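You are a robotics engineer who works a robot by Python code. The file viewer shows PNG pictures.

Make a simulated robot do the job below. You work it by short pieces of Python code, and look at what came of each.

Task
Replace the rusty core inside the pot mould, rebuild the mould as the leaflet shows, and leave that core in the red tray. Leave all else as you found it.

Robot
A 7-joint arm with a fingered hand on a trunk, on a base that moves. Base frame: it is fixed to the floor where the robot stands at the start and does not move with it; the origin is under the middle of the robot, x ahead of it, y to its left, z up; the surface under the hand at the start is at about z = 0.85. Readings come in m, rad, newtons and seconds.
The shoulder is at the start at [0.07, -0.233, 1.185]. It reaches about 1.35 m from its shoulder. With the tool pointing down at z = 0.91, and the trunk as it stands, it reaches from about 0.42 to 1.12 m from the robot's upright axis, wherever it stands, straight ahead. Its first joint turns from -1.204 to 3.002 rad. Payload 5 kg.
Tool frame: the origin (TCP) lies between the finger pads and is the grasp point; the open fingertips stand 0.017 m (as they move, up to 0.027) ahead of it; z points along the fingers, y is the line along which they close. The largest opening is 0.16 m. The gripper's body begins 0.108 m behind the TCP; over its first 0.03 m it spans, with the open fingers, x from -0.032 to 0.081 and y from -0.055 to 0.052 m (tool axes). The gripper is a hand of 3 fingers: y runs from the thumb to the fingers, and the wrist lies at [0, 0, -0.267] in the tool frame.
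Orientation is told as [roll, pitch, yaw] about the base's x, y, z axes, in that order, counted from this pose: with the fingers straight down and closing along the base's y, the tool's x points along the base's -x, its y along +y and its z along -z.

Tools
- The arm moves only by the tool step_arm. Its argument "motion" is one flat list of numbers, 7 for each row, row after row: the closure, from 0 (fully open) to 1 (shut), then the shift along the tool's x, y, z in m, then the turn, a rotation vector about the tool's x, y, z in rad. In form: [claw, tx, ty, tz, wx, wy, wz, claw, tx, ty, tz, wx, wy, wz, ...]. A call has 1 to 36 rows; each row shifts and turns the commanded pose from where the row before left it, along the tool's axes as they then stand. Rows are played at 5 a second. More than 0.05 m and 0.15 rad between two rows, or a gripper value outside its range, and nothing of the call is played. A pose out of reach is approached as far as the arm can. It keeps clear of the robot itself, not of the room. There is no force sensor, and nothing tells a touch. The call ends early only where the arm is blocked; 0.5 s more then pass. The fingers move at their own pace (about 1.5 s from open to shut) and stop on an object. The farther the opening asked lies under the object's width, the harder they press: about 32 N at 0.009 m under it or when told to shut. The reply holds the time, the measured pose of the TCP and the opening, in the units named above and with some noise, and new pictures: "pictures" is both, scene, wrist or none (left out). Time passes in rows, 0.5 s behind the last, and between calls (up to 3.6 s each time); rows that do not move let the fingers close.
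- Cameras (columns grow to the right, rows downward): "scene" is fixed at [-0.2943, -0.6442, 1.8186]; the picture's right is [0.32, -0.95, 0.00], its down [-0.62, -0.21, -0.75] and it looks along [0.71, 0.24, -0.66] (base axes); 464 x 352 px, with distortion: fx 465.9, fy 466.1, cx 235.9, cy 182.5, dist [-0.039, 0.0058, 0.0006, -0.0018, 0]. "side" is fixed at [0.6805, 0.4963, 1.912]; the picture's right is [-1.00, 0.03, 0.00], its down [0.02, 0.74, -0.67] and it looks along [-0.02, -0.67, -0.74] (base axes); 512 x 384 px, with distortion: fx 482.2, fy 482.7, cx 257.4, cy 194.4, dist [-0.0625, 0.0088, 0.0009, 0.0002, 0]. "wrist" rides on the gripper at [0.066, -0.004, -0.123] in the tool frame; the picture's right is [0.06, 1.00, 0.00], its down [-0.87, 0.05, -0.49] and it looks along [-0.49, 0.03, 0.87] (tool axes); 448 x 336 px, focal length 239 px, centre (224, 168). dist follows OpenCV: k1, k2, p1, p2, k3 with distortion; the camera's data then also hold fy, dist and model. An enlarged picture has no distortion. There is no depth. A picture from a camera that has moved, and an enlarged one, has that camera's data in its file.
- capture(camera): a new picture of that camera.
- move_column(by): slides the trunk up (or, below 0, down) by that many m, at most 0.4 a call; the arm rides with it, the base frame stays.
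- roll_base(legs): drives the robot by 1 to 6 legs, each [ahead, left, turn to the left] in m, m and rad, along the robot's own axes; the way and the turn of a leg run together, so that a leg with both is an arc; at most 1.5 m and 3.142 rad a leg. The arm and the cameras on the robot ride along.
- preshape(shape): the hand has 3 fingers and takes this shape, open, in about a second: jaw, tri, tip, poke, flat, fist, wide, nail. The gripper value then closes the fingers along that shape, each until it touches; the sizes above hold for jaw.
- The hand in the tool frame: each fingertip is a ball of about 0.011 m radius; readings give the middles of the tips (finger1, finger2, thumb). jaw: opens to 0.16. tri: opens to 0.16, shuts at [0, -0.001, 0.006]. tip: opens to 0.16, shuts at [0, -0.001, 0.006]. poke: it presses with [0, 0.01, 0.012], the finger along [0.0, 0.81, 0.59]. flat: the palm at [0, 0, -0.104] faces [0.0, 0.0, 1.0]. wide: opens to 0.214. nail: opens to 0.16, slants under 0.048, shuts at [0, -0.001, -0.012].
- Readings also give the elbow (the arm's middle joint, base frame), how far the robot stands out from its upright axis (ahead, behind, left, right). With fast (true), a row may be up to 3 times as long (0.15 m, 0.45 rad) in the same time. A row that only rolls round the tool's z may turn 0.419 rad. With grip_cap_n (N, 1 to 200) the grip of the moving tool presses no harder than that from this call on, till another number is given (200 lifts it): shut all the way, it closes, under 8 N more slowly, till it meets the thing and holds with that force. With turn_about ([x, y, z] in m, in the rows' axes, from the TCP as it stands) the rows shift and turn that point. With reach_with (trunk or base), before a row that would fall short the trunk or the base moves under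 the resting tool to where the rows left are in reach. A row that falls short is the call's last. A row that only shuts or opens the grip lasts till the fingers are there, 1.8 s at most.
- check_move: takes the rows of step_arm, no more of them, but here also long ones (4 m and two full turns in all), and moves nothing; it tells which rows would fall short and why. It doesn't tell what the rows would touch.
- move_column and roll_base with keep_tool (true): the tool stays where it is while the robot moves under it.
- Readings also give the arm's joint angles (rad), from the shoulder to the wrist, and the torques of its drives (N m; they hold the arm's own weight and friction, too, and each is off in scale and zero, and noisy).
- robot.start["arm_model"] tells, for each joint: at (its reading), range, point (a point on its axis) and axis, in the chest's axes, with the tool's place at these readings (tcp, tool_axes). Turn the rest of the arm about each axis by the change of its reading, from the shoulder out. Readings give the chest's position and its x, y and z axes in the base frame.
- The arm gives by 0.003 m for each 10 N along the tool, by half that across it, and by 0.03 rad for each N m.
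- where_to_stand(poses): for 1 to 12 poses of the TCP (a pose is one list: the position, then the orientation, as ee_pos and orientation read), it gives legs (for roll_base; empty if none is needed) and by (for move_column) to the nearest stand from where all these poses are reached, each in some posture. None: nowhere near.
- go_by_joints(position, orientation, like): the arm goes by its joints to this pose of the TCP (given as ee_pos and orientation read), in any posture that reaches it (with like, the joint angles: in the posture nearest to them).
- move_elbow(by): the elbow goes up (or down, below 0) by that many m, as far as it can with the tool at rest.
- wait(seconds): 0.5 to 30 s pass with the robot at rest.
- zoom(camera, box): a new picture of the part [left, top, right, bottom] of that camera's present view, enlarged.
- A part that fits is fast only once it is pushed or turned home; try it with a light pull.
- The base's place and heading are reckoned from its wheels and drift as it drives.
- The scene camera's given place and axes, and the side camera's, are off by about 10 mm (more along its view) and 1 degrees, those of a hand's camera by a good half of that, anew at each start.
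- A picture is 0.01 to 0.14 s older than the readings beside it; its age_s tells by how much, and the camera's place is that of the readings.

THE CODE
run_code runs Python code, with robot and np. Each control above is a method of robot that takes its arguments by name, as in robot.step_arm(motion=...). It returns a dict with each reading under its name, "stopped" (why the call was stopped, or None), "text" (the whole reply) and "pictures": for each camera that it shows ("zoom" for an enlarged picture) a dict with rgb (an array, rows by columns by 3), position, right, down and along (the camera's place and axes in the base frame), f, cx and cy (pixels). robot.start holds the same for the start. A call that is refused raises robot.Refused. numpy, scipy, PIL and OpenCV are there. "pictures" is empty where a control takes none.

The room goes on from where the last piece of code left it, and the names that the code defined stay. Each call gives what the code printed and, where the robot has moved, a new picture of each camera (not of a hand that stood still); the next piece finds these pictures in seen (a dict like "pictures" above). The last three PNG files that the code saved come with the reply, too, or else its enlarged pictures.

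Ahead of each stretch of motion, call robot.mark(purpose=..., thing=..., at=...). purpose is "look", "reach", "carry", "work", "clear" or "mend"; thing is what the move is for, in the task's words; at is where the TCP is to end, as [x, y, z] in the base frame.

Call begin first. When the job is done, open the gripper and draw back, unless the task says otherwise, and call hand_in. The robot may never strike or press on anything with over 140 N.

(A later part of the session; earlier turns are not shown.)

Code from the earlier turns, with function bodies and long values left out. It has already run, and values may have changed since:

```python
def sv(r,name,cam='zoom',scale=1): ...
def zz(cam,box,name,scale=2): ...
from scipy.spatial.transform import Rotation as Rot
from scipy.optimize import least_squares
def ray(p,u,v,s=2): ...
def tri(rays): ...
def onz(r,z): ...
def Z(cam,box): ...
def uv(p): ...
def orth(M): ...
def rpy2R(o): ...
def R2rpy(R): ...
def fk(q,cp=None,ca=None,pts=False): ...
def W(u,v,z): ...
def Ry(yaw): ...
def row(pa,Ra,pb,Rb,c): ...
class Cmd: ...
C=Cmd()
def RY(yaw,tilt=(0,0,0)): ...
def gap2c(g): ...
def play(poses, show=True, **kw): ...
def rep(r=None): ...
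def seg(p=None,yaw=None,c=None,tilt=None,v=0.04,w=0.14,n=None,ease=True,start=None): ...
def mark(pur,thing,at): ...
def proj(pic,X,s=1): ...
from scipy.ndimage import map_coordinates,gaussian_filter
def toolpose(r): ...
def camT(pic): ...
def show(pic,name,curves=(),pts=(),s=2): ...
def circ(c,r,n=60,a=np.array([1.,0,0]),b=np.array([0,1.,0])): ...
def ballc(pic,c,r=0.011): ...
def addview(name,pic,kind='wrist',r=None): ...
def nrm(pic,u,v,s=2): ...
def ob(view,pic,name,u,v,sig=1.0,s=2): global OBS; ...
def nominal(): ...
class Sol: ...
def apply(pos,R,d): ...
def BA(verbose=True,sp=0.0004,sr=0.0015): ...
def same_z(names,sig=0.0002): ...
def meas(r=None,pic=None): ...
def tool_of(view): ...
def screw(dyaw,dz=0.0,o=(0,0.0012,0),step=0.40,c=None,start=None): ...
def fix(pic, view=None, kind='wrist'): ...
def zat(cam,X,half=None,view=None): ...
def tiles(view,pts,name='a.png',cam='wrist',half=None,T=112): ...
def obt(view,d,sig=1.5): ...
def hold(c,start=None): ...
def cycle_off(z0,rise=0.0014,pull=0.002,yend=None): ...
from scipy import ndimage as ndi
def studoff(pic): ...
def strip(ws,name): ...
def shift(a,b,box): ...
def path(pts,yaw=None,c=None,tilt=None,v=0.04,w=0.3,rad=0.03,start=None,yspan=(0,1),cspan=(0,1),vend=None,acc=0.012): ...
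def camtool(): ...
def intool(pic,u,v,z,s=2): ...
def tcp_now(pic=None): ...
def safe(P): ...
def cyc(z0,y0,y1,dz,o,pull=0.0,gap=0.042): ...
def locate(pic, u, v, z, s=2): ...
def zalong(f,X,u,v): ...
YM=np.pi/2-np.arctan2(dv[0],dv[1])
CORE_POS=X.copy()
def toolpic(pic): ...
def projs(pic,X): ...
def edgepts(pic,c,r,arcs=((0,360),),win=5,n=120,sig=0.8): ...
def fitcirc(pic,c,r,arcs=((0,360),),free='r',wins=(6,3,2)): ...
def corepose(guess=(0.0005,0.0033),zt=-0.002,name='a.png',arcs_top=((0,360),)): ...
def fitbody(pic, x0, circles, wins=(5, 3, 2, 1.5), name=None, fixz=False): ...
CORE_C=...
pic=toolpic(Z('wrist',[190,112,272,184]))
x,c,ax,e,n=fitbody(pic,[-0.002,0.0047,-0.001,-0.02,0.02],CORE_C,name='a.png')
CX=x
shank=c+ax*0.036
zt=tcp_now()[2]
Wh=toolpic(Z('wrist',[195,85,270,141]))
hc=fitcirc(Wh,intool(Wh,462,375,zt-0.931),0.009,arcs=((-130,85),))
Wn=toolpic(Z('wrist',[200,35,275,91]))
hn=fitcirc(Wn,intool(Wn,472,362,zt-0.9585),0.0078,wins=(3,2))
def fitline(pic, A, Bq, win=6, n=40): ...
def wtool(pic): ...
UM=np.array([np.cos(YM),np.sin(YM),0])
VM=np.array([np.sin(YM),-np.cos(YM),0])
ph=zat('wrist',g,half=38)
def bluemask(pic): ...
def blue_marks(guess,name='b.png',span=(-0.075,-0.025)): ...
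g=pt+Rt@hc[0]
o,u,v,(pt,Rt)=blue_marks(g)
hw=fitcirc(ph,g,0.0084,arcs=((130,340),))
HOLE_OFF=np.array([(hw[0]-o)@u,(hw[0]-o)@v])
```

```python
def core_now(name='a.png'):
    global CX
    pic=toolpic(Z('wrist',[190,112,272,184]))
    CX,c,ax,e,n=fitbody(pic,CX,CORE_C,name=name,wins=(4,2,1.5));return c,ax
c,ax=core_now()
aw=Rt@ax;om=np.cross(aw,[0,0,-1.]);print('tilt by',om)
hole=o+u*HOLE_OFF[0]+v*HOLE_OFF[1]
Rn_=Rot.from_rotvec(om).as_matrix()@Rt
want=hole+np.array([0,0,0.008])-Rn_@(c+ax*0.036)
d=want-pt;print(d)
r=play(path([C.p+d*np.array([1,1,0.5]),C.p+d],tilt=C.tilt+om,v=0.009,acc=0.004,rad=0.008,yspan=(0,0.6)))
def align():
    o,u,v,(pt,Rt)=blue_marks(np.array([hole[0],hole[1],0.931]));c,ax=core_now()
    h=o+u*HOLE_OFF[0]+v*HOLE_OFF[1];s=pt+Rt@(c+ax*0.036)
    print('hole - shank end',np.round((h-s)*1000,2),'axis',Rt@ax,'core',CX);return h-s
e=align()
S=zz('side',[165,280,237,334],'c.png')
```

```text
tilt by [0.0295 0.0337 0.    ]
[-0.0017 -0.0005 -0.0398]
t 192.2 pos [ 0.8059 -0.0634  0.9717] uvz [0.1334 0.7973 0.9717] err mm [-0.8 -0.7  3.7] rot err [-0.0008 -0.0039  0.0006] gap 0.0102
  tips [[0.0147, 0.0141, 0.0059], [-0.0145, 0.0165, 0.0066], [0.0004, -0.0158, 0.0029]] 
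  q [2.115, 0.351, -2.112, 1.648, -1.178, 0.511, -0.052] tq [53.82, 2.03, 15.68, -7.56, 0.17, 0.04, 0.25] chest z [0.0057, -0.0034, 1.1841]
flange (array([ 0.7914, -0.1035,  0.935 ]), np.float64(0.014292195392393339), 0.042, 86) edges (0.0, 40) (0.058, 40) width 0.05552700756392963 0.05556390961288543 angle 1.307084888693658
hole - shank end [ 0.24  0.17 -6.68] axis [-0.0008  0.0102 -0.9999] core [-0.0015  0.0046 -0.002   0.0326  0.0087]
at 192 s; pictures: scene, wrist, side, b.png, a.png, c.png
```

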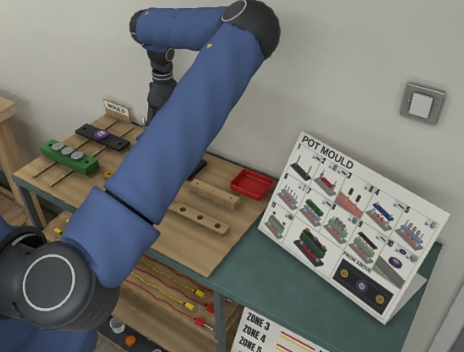

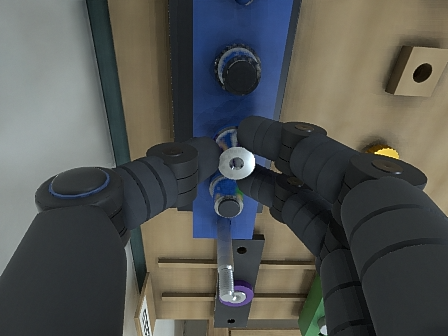

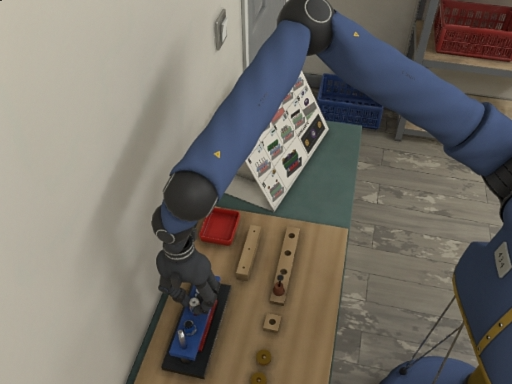

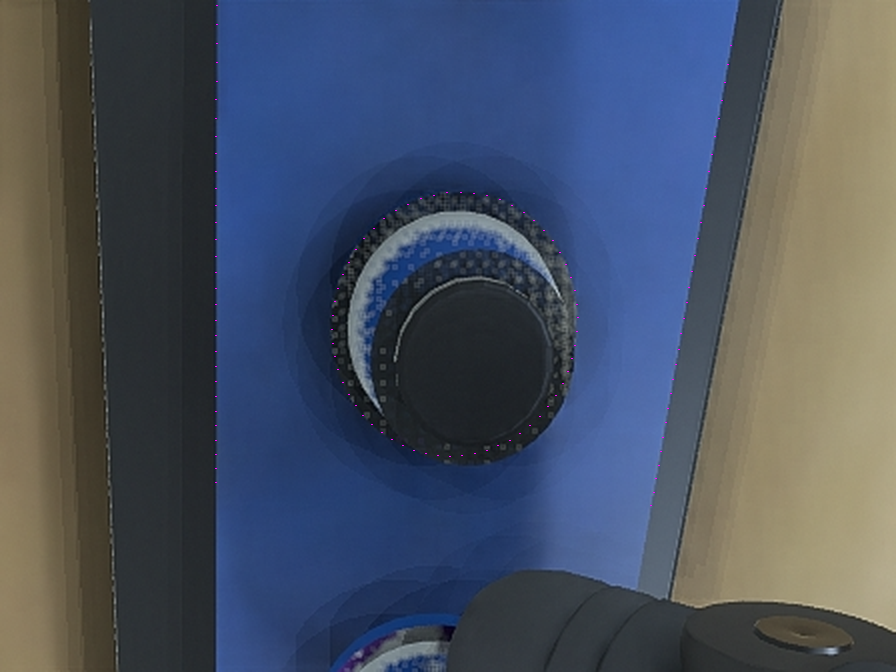

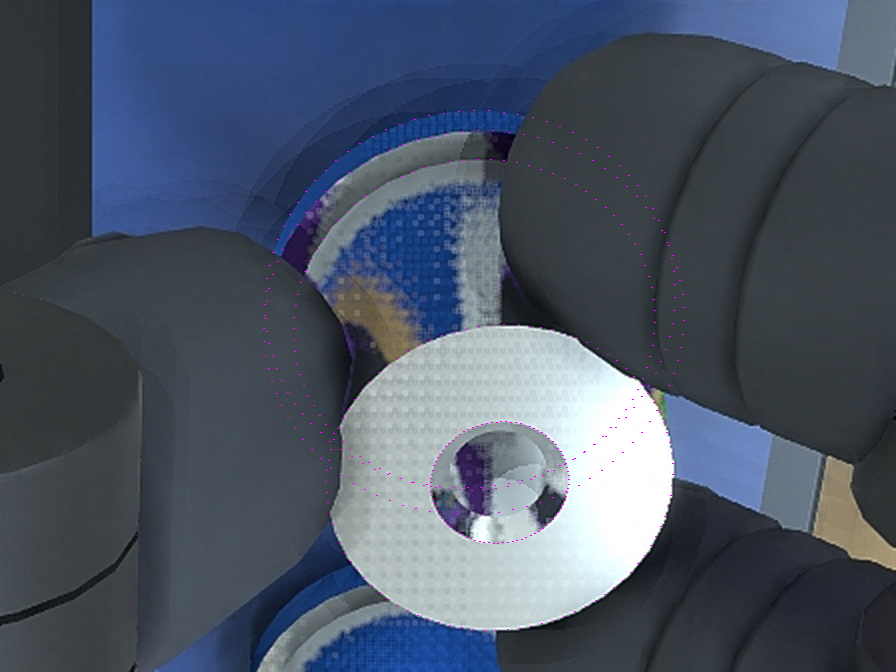

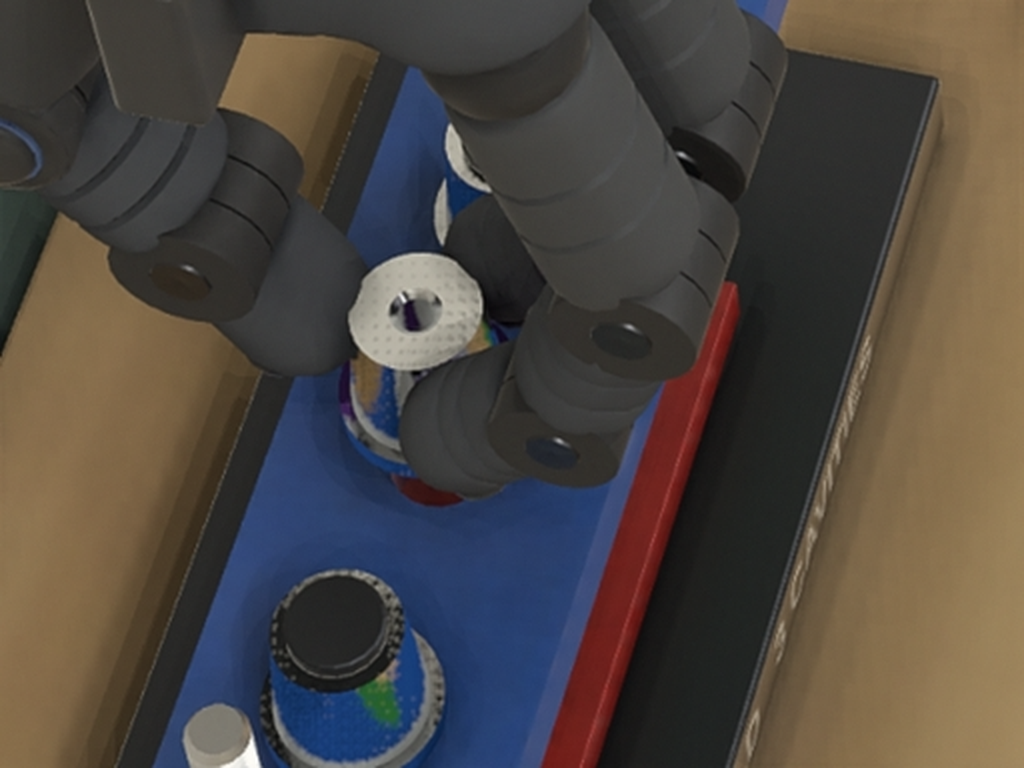

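```python
r=play(path([C.p+np.array([e[0],e[1],-0.0058])],v=0.003,acc=0.003))
e=align()
```

```text
t 193.1 pos [ 0.8059 -0.0628  0.9673] uvz [0.134  0.7972 0.9673] err mm [-1.  -0.3  5.1] rot err [-0.0008 -0.0039  0.0006] gap 0.0102
  tips [[0.0147, 0.0141, 0.0059], [-0.0145, 0.0165, 0.0066], [0.0004, -0.0158, 0.0029]] 
  q [2.108, 0.351, -2.112, 1.649, -1.176, 0.504, -0.049] tq [53.18, 2.63, 15.74, -8.38, 0.07, 0.17, 0.51] chest z [0.0057, -0.0034, 1.1841]
flange (array([ 0.7918, -0.1017,  0.935 ]), np.float64(0.014276185859503958), 0.046, 87) edges (0.0, 40) (0.058, 40) width 0.05534900894205817 0.05533635589929601 angle 1.3057363514646514
hole - shank end [ 0.27 -0.84 -0.82] axis [-0.0001  0.011  -0.9999] core [-0.0015  0.0046 -0.002   0.0329  0.0087]
at 193 s; pictures: scene, wrist, side, b.png, a.png
```

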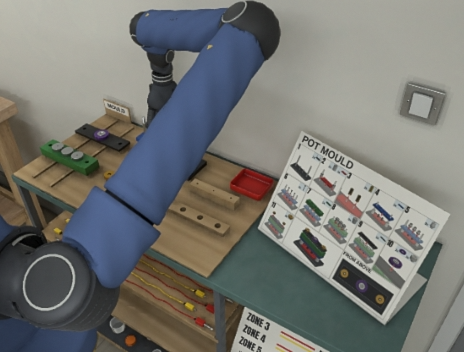

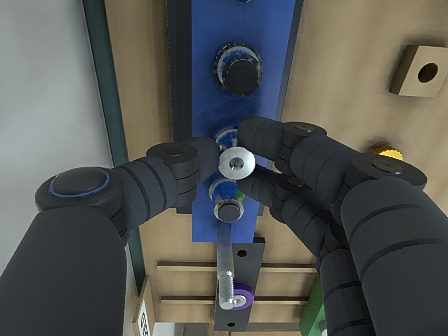

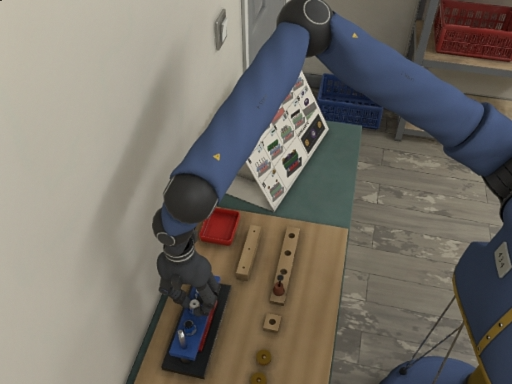

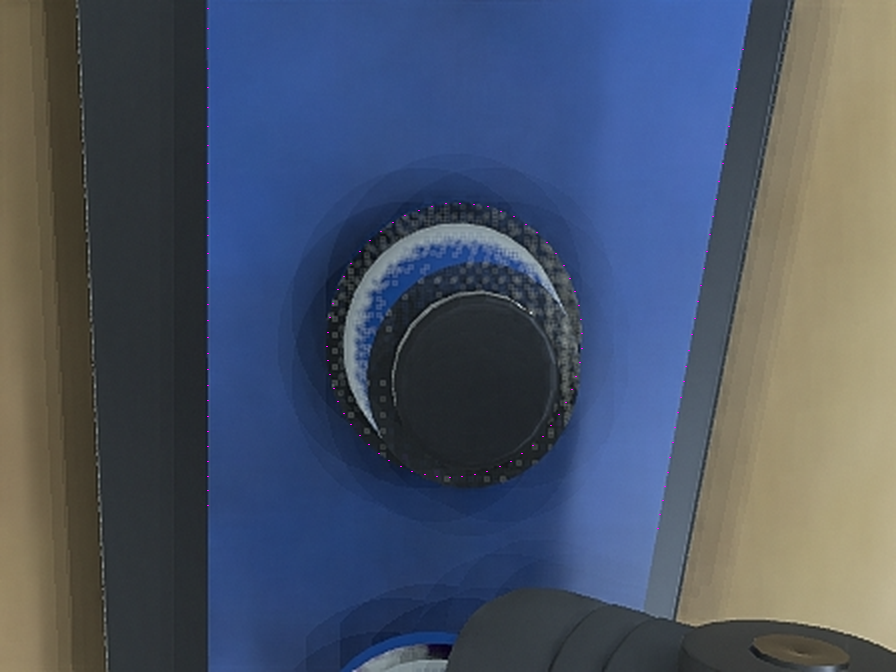

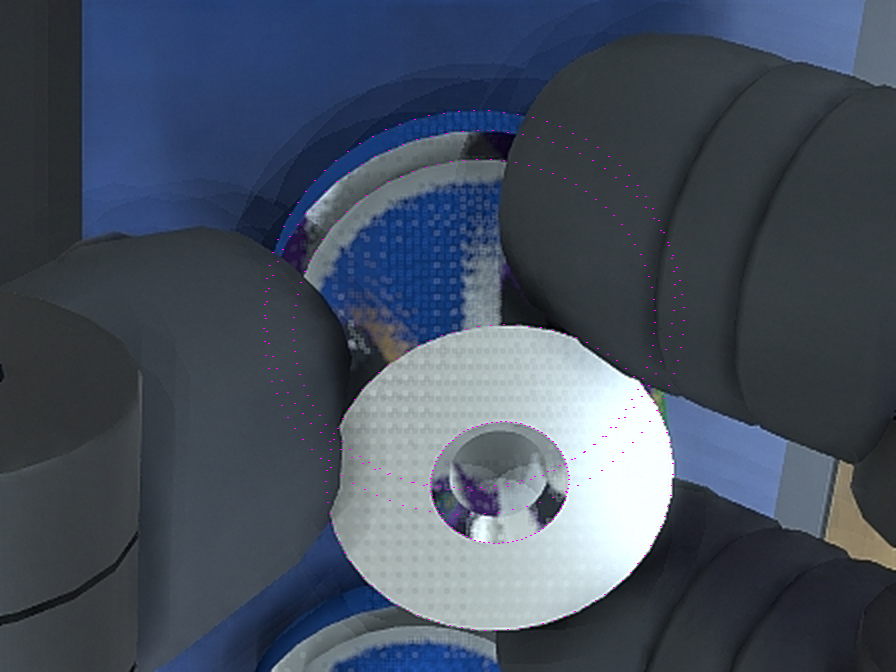

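```python
r=play(path([C.p+np.array([0.0002,-0.0007,-0.0015]),C.p+np.array([0.0002,-0.0007,-0.0062])],v=0.0025,acc=0.003,rad=0.001))
e=align()
```

```text
t 194.2 pos [ 0.8064 -0.0627  0.9594] uvz [0.1342 0.7976 0.9594] err mm [-0.7  0.5  3.4] rot err [-0.0008 -0.0039  0.0006] gap 0.0102
  tips [[0.0147, 0.0141, 0.0059], [-0.0145, 0.0165, 0.0066], [0.0004, -0.0158, 0.0029]] 
  q [2.101, 0.349, -2.112, 1.648, -1.173, 0.497, -0.051] tq [53.23, 1.1, 15.28, -8.79, -0.03, -0.14, 0.21] chest z [0.0057, -0.0034, 1.1841]
flange (array([ 0.7922, -0.1016,  0.935 ]), np.float64(0.014317913457861792), 0.047, 84) edges (0.0, 39) (0.052, 40) width 0.055470325618304256 0.05554233627998653 angle 1.3074837412038784
hole - shank end [-0.31  0.1   4.66] axis [-0.0034  0.0122 -0.9999] core [-0.0015  0.0046 -0.002   0.0286  0.0086]
at 194 s; pictures: scene, wrist, side, b.png, a.png
```

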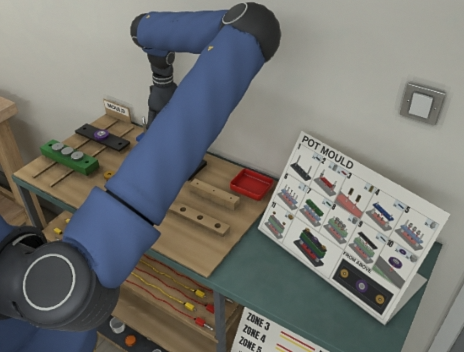

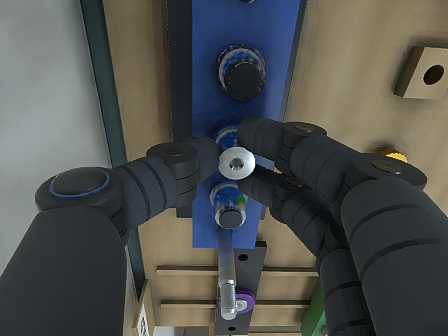

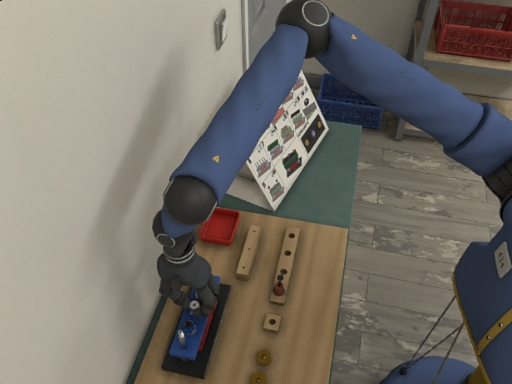

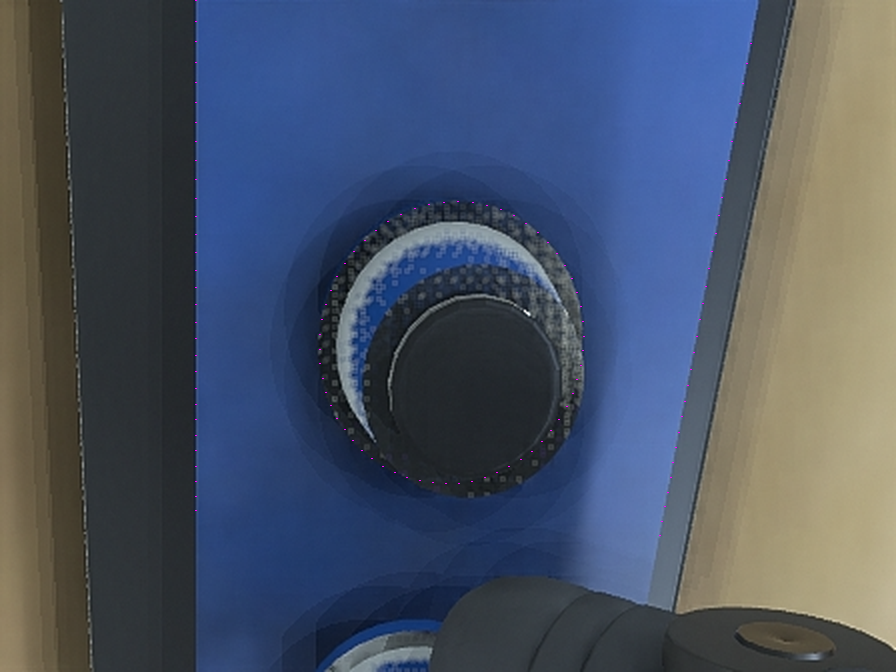

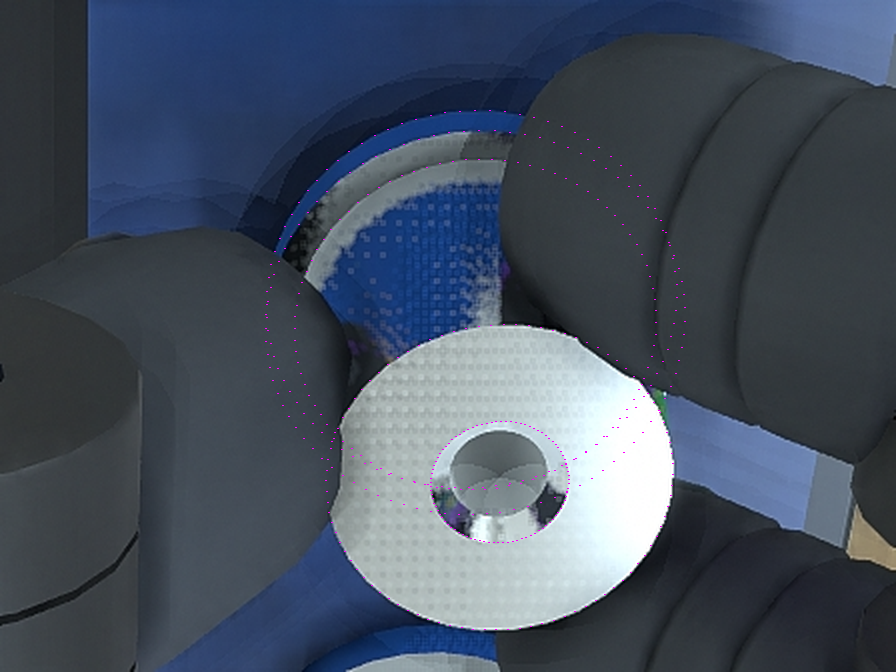

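```python
r=play(path([C.p+np.array([-0.0002,0,-0.0095])],v=0.0035,acc=0.003))
e=align()
S=zz('side',[165,280,237,334],'c.png')
```

```text
t 195.4 pos [ 0.8067 -0.063   0.9534] uvz [0.134  0.798  0.9534] err mm [-0.2  0.2  6.9] rot err [-0.0008 -0.0039  0.0006] gap 0.0103
  tips [[0.0147, 0.0141, 0.0059], [-0.0145, 0.0165, 0.0066], [0.0004, -0.0158, 0.0029]] 
  q [2.093, 0.353, -2.114, 1.651, -1.168, 0.487, -0.047] tq [49.72, 1.8, 13.57, -6.84, -0.36, 0.14, 0.12] chest z [0.0054, -0.0032, 1.1842]
flange (array([ 0.791 , -0.1029,  0.935 ]), np.float64(0.014426439479653039), 0.045, 79) edges (0.05, 38) (0.051, 40) width 0.0559622028868931 0.05584768703628241 angle 1.3088341388916775
hole - shank end [-0.2   0.3  10.44] axis [-0.0014  0.0018 -1.    ] core [-0.0016  0.0046 -0.0024  0.0341  0.0174]
at 195 s; pictures: scene, wrist, side, b.png, a.png, c.png
```

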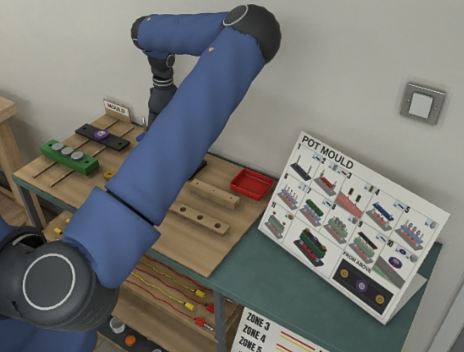

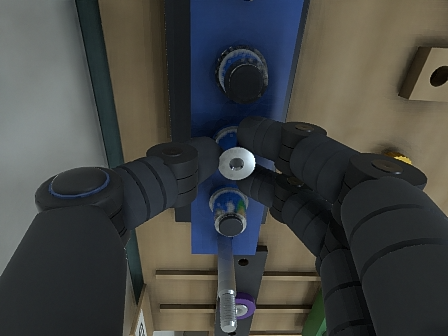

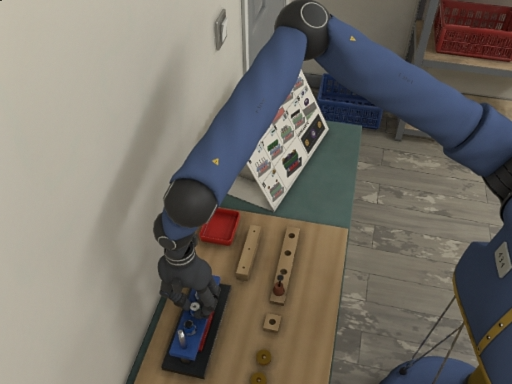

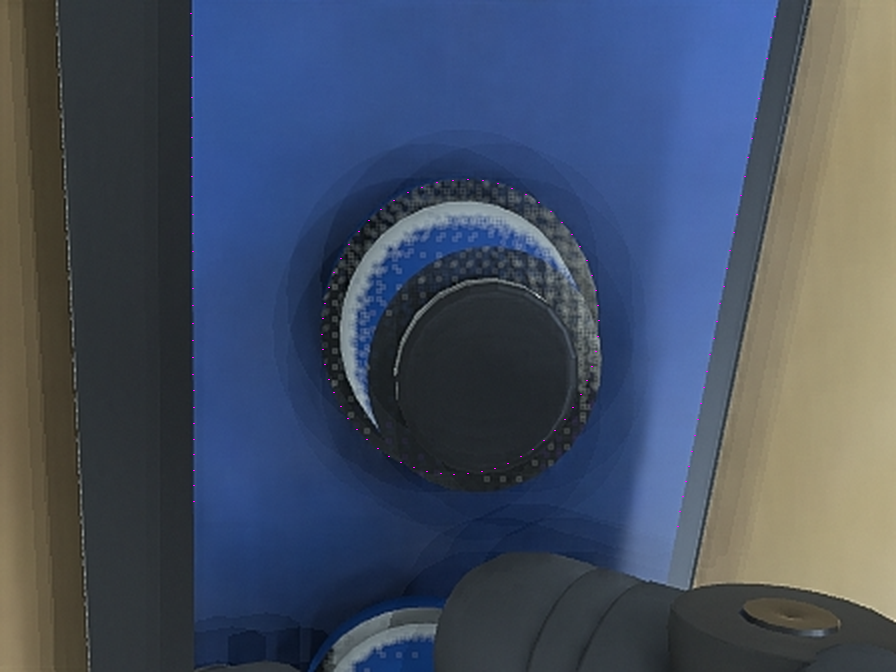

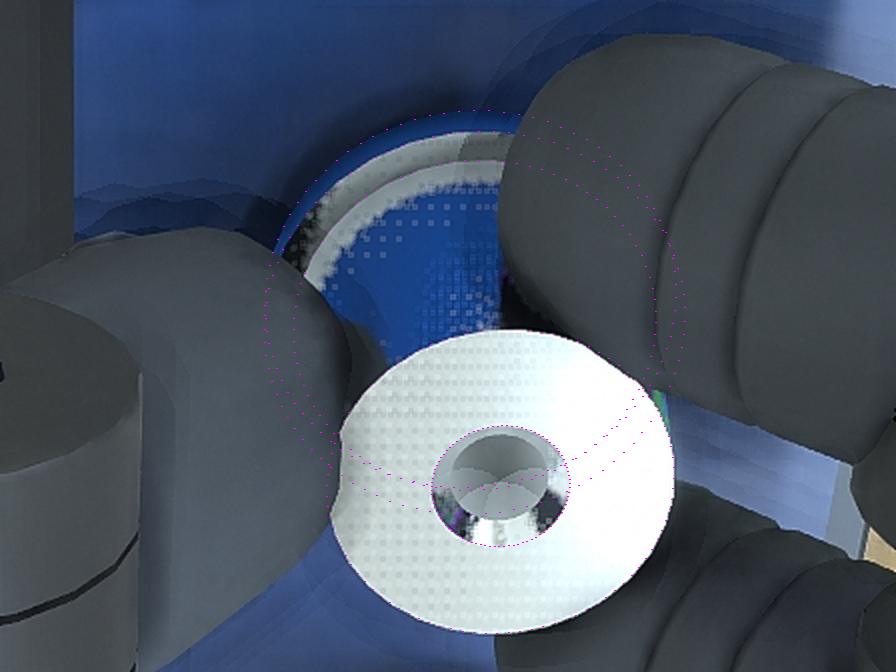

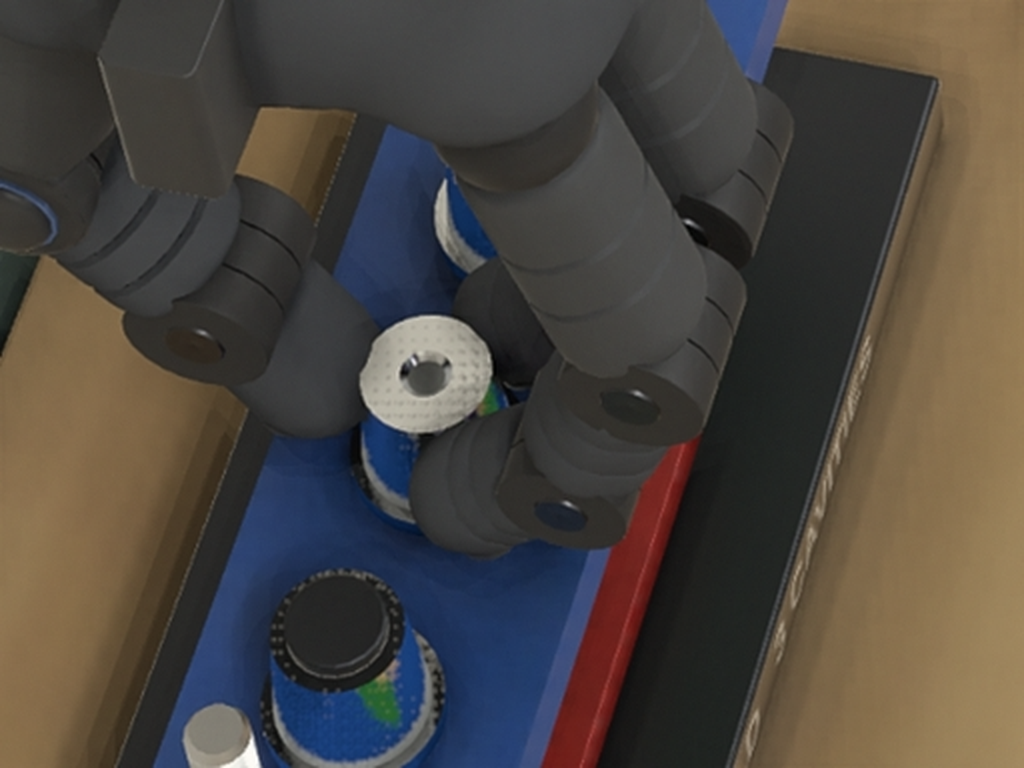

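```python
mark('clear','new core',C.p)
P=[(C.p+np.array([0,0,0.002]),C.yaw,C.tilt,gap2c(0.022)),(C.p+np.array([0,0,0.003]),C.yaw,C.tilt,gap2c(0.036))]
r=play(P,show=False)
W46=zz('wrist',[170,105,290,195],'c.png')
pin=np.array([0.6028,-0.1405,0.931])
tgt=np.array([pin[0],pin[1],0.958])-Ry(C.yaw)@np.array([-0.0005,0.004,0])+np.array([0.0012,-0.0005,-0.004])
mark('reach','ejector pin',[pin[0],pin[1],0.932])
P=safe(path([[C.p[0],C.p[1],1.035],[tgt[0],tgt[1],1.03],tgt],tilt=(-0.001,0,0),c=gap2c(0.028),rad=0.045,yspan=(0.2,0.8),cspan=(0.3,0.8)));print(len(P))
r=play(P)
W47=zz('wrist',[180,105,280,180],'a.png')
S=zz('side',[245,250,317,310],'b.png')
```

```text
12
t 199.2 pos [ 0.6045 -0.1416  0.959 ] uvz [0.0088 0.6208 0.959 ] err mm [-3.2  0.9  5. ] rot err [-0.0001  0.0034 -0.0007] gap 0.0269
  tips [[0.0152, 0.0246, 0.0061], [-0.015, 0.0252, 0.0056], [-0.0001, -0.0262, 0.0053]] 
  q [2.201, 0.606, -2.059, 2.206, -1.189, 0.346, 0.234] tq [41.05, -3.02, 15.31, -6.23, 0.11, 0.06, 0.1] chest z [0.0039, -0.0041, 1.1856]
at 199 s; pictures: scene, wrist, side, c.png, a.png, b.png
```

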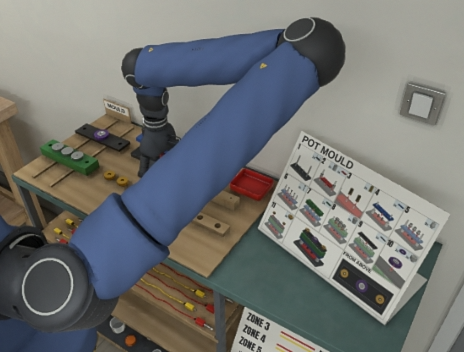

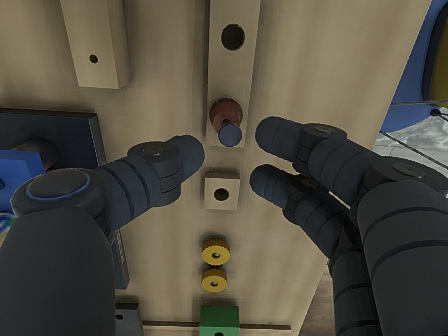

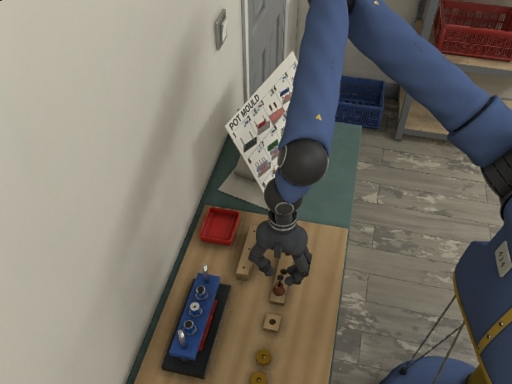

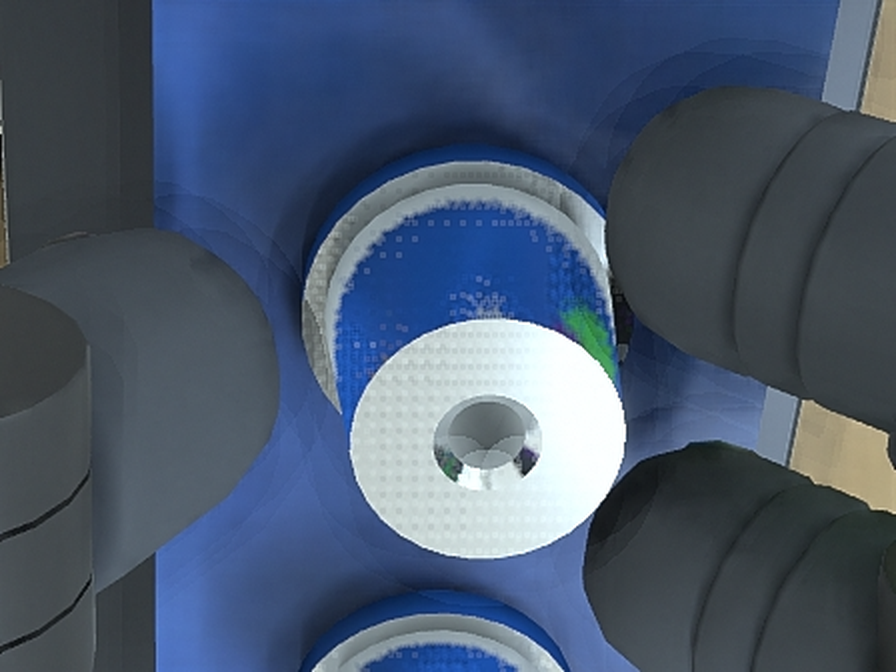

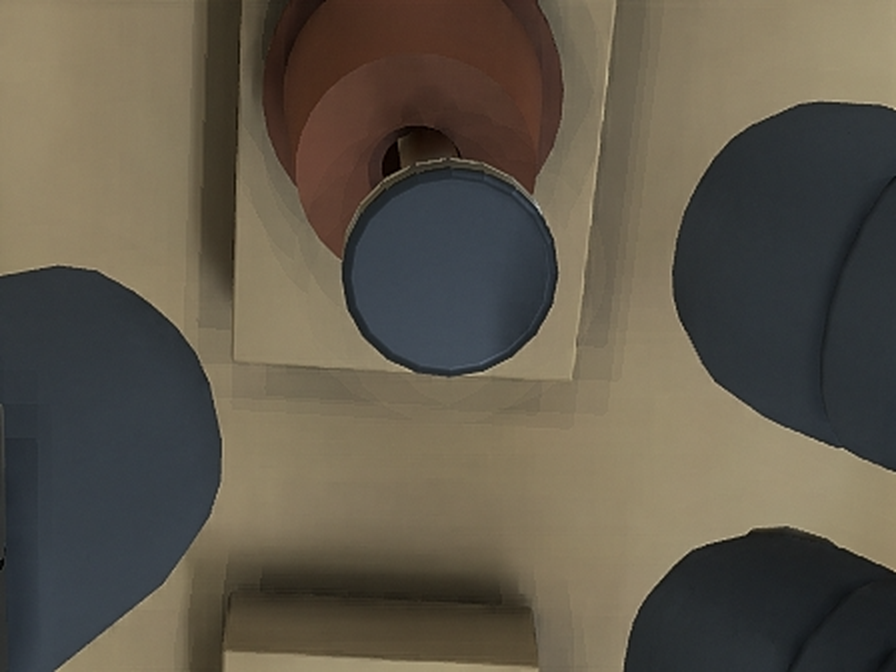

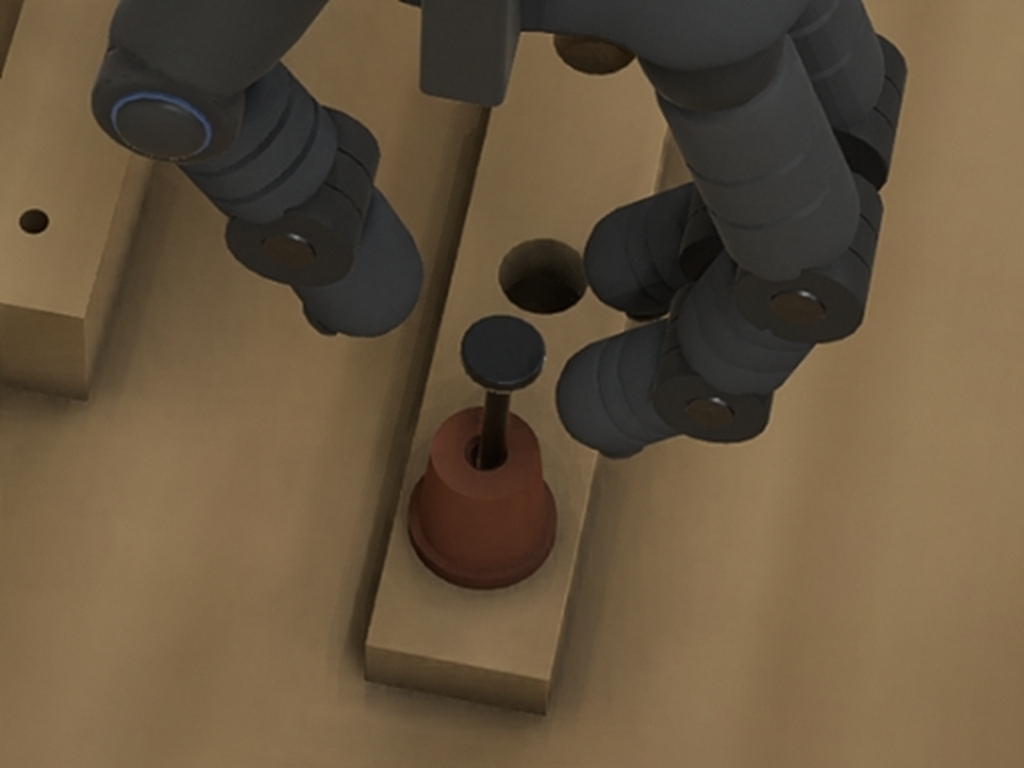

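```python
f=fix(W47);pt,Rt=wtool(f)
hd=fitcirc(f,onz(ray(f,450,271),0.9305),0.008,arcs=((20,140),(160,200),(300,345)),free='z',wins=(4,2));print('head',hd)
print('tri',tri([ray(f,450,271),ray(fix(S,'side'),503,351)]))
ct=fitcirc(f,onz(ray(f,421,168),0.8998),0.0042,arcs=((170,330),),free='',wins=(4,2));print('core top',ct,'flange',onz(ray(f,413,85),0.8778))
print('in tool',Rt.T@(hd[0]-pt),Rt.T@(ct[0]-pt),pt)
show(f,'a.png',[circ(hd[0],hd[1]),circ(ct[0],ct[1]),circ(ct[0],0.0105),circ(ct[0]-[0,0,0.022],0.0145)])
```

```text
head (array([ 0.6034, -0.1433,  0.9315]), 0.008, 0.041, 69)
tri (array([ 0.6034, -0.144 ,  0.9324]), [0.2, 0.2])
core top (array([ 0.6058, -0.141 ,  0.8998]), 0.0042, 0.033, 49) flange [ 0.6056 -0.1423  0.8778]
in tool [0.0039 0.0013 0.0268] [ 0.0011 -0.0006  0.0585] [ 0.6057 -0.1398  0.9583]
at 199 s; pictures: a.png
```

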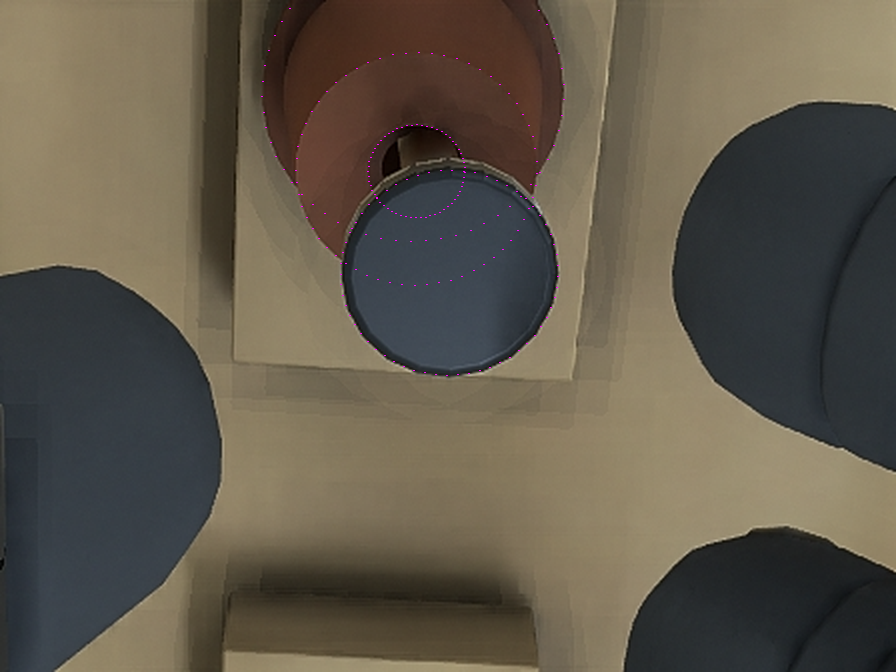

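```python
d=ct[0]-Rt@np.array([0.0,0.004,0])-pt;d[2]=0.9333-tcp_now()[2];print(d)
r=play(path([C.p+d*np.array([1,1,0.4]),C.p+d],v=0.008,acc=0.004,rad=0.006))
W48=zz('wrist',[180,115,280,190],'a.png')
f=fix(W48);pt,Rt=wtool(f)
hd2=fitcirc(f,hd[0],0.008,arcs=((20,140),(160,200),(300,345)),free='z',wins=(18,6,2));print('head',hd2,Rt.T@(hd2[0]-pt),'core',Rt.T@(ct[0]+hd2[0]-hd[0]-pt))
S=zz('side',[245,250,317,310],'b.png')
```

```text
[ 0.004  -0.0023 -0.0253]
t 200.7 pos [ 0.6099 -0.1443  0.9331] uvz [0.0075 0.6267 0.9331] err mm [-1.8  0.5  4.4] rot err [ 0.0018  0.0029 -0.0007] gap 0.0269
  tips [[0.0152, 0.0246, 0.0061], [-0.015, 0.0252, 0.0056], [-0.0001, -0.0262, 0.0053]] 
  q [2.171, 0.604, -2.084, 2.203, -1.169, 0.304, 0.225] tq [41.36, -3.16, 13.91, -4.8, 0.06, 0.09, 0.08] chest z [0.0044, -0.004, 1.1837]
head (array([ 0.6048, -0.1447,  0.9318]), 0.008, 0.04, 68) [0.0022 0.006  0.0006] core [-0.0006  0.0042  0.0323]
at 201 s; pictures: scene, wrist, side, a.png, b.png
```

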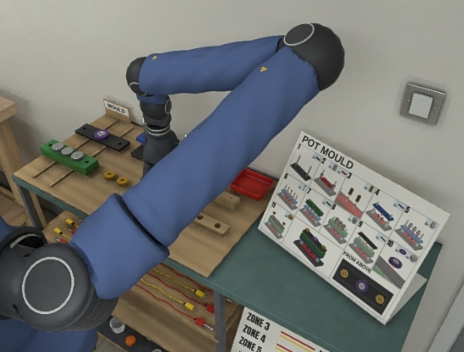

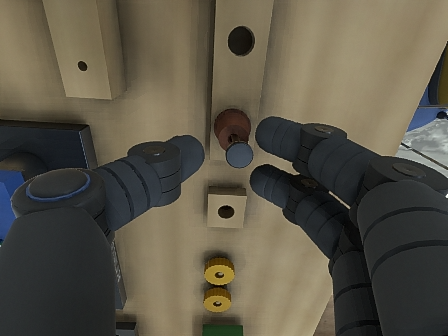

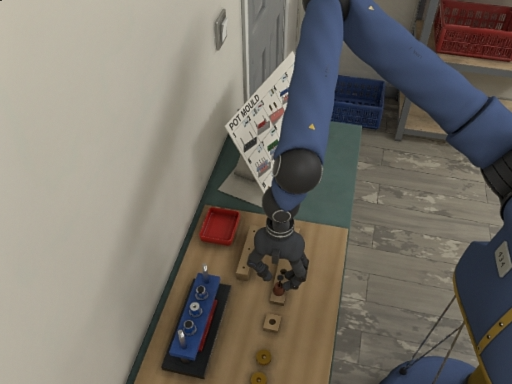

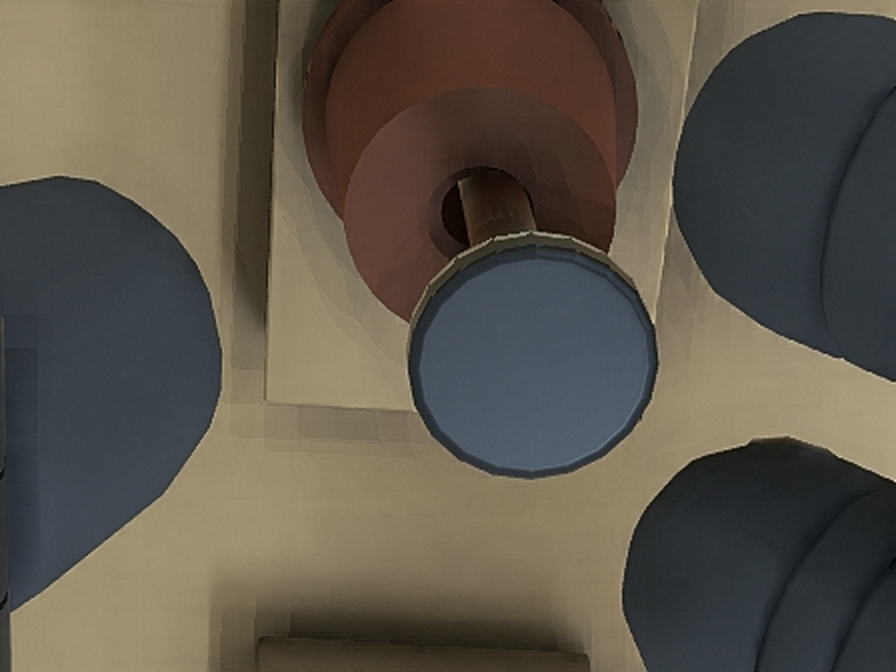

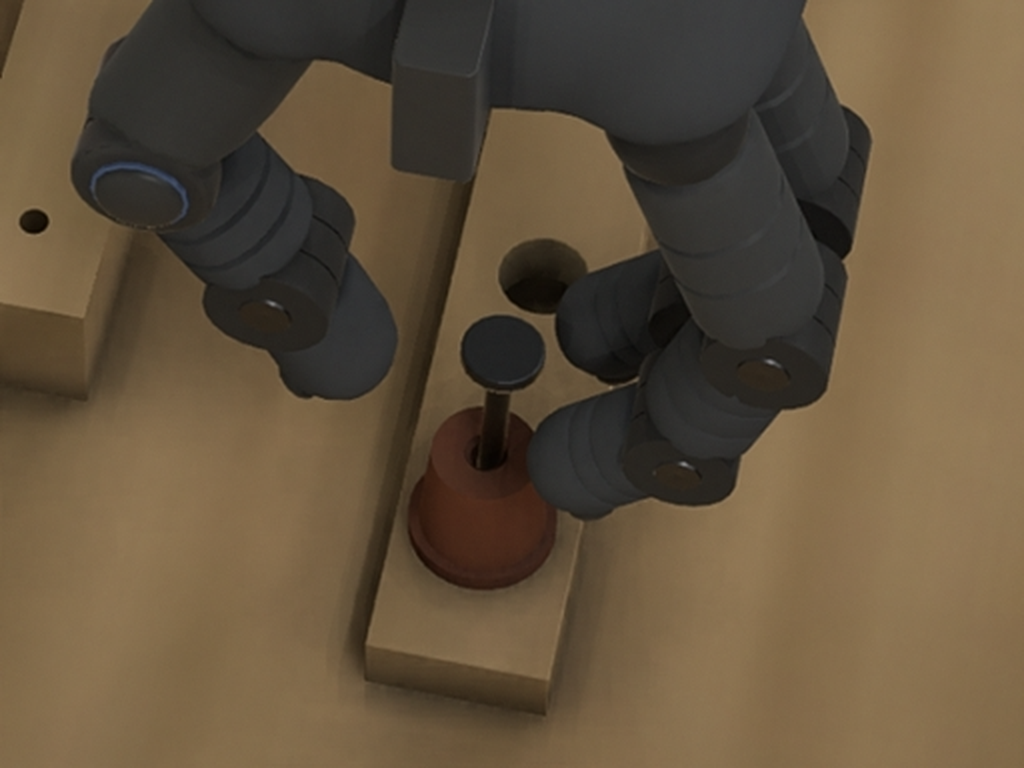

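```python
r=play(hold(1.0),grip_cap_n=4)
W49=zz('wrist',[180,115,280,190],'a.png')
S=zz('side',[245,250,317,310],'b.png')
```

```text
t 202.0 pos [ 0.6099 -0.1442  0.933 ] uvz [0.0076 0.6267 0.933 ] err mm [-1.8  0.6  4.3] rot err [ 0.0018  0.0029 -0.0007] gap 0.0029
  tips [[0.0147, 0.0129, 0.007], [-0.0149, 0.0088, 0.007], [0.0003, -0.0151, 0.0047]] 
  q [2.171, 0.604, -2.084, 2.203, -1.169, 0.304, 0.225] tq [41.55, -3.94, 14.97, -4.75, 0.08, 0.02, 0.32] chest z [0.0044, -0.004, 1.1837]
at 202 s; pictures: scene, wrist, side, a.png, b.png
```

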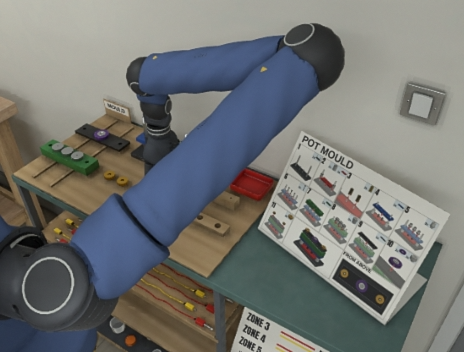

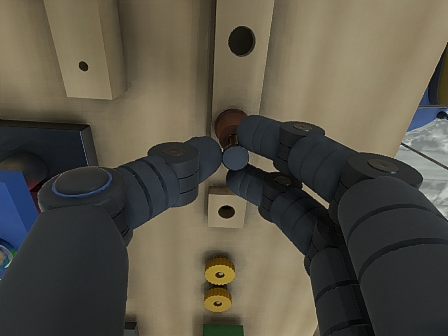

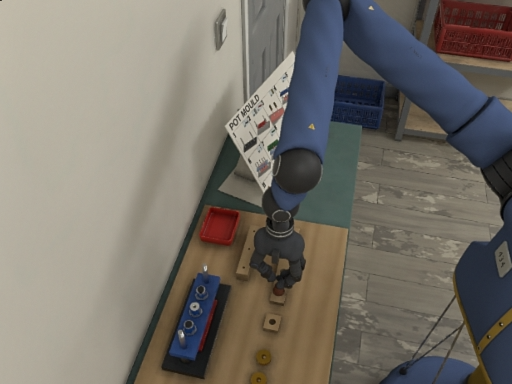

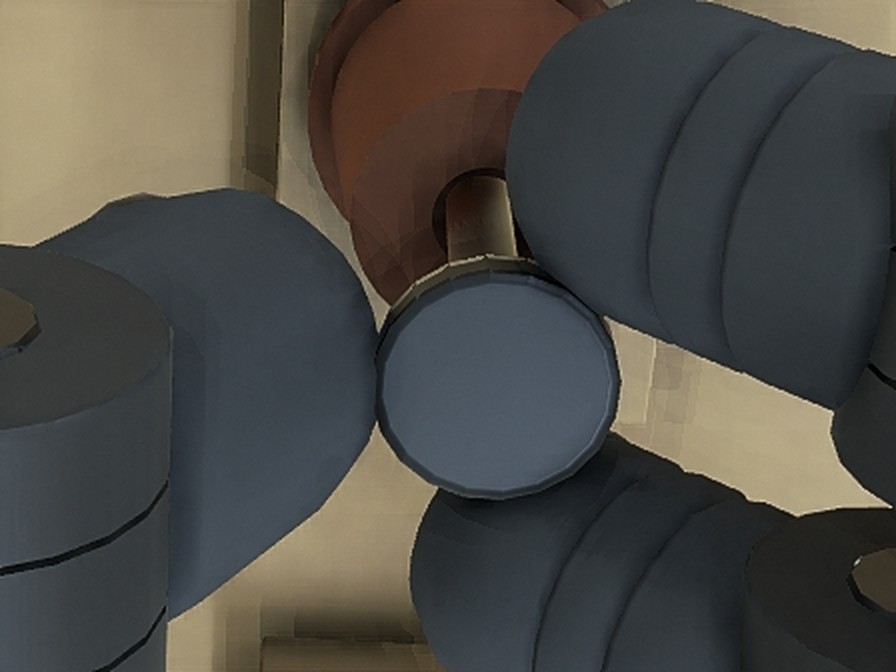

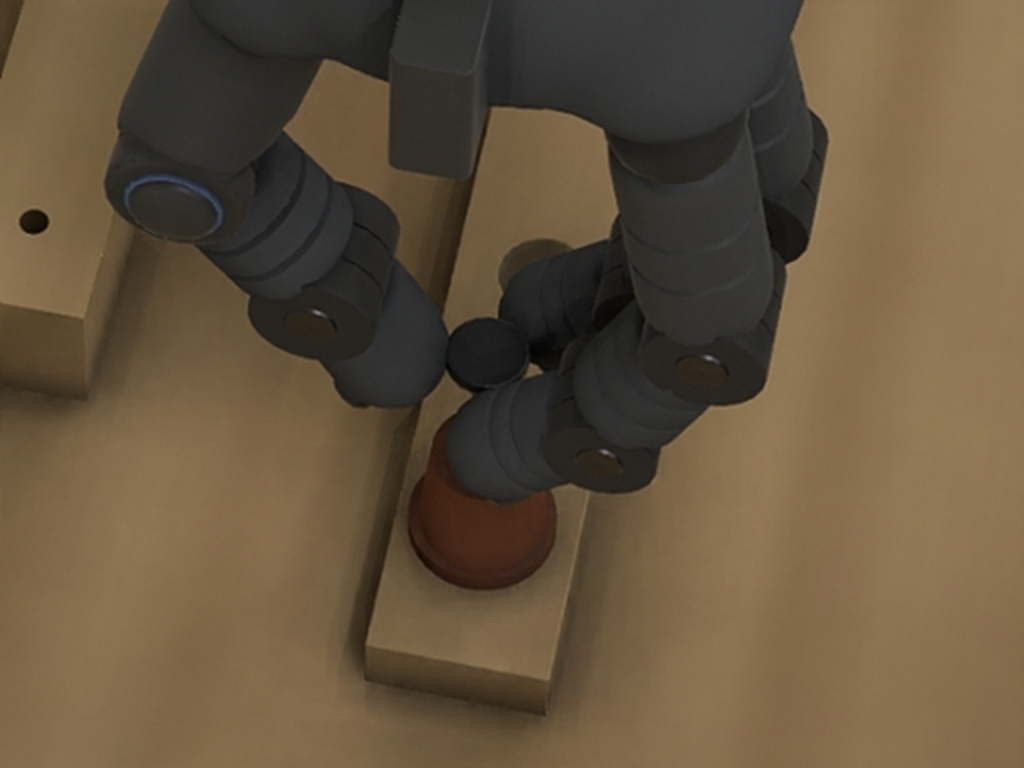

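```python
mark('carry','ejector pin',[CORE_POS[0],CORE_POS[1],0.975])
r=play(path([C.p+np.array([0,0,0.022])],v=0.005,acc=0.003))
W50=zz('wrist',[180,100,280,175],'a.png')
S=zz('side',[245,250,317,310],'b.png')
```

```text
t 203.5 pos [ 0.6111 -0.1437  0.955 ] uvz [0.0084 0.6277 0.955 ] err mm [-0.6  1.1  4.3] rot err [ 0.0018  0.0029 -0.0007] gap 0.0005
  tips [[0.0147, 0.0129, 0.007], [-0.0157, 0.0112, 0.0058], [-0.0001, -0.0124, 0.0048]] 
  q [2.197, 0.609, -2.065, 2.199, -1.189, 0.342, 0.22] tq [41.04, -4.25, 14.02, -6.09, 0.07, 0.17, 0.22] chest z [0.0042, -0.004, 1.1837]
at 204 s; pictures: scene, wrist, side, a.png, b.png
```

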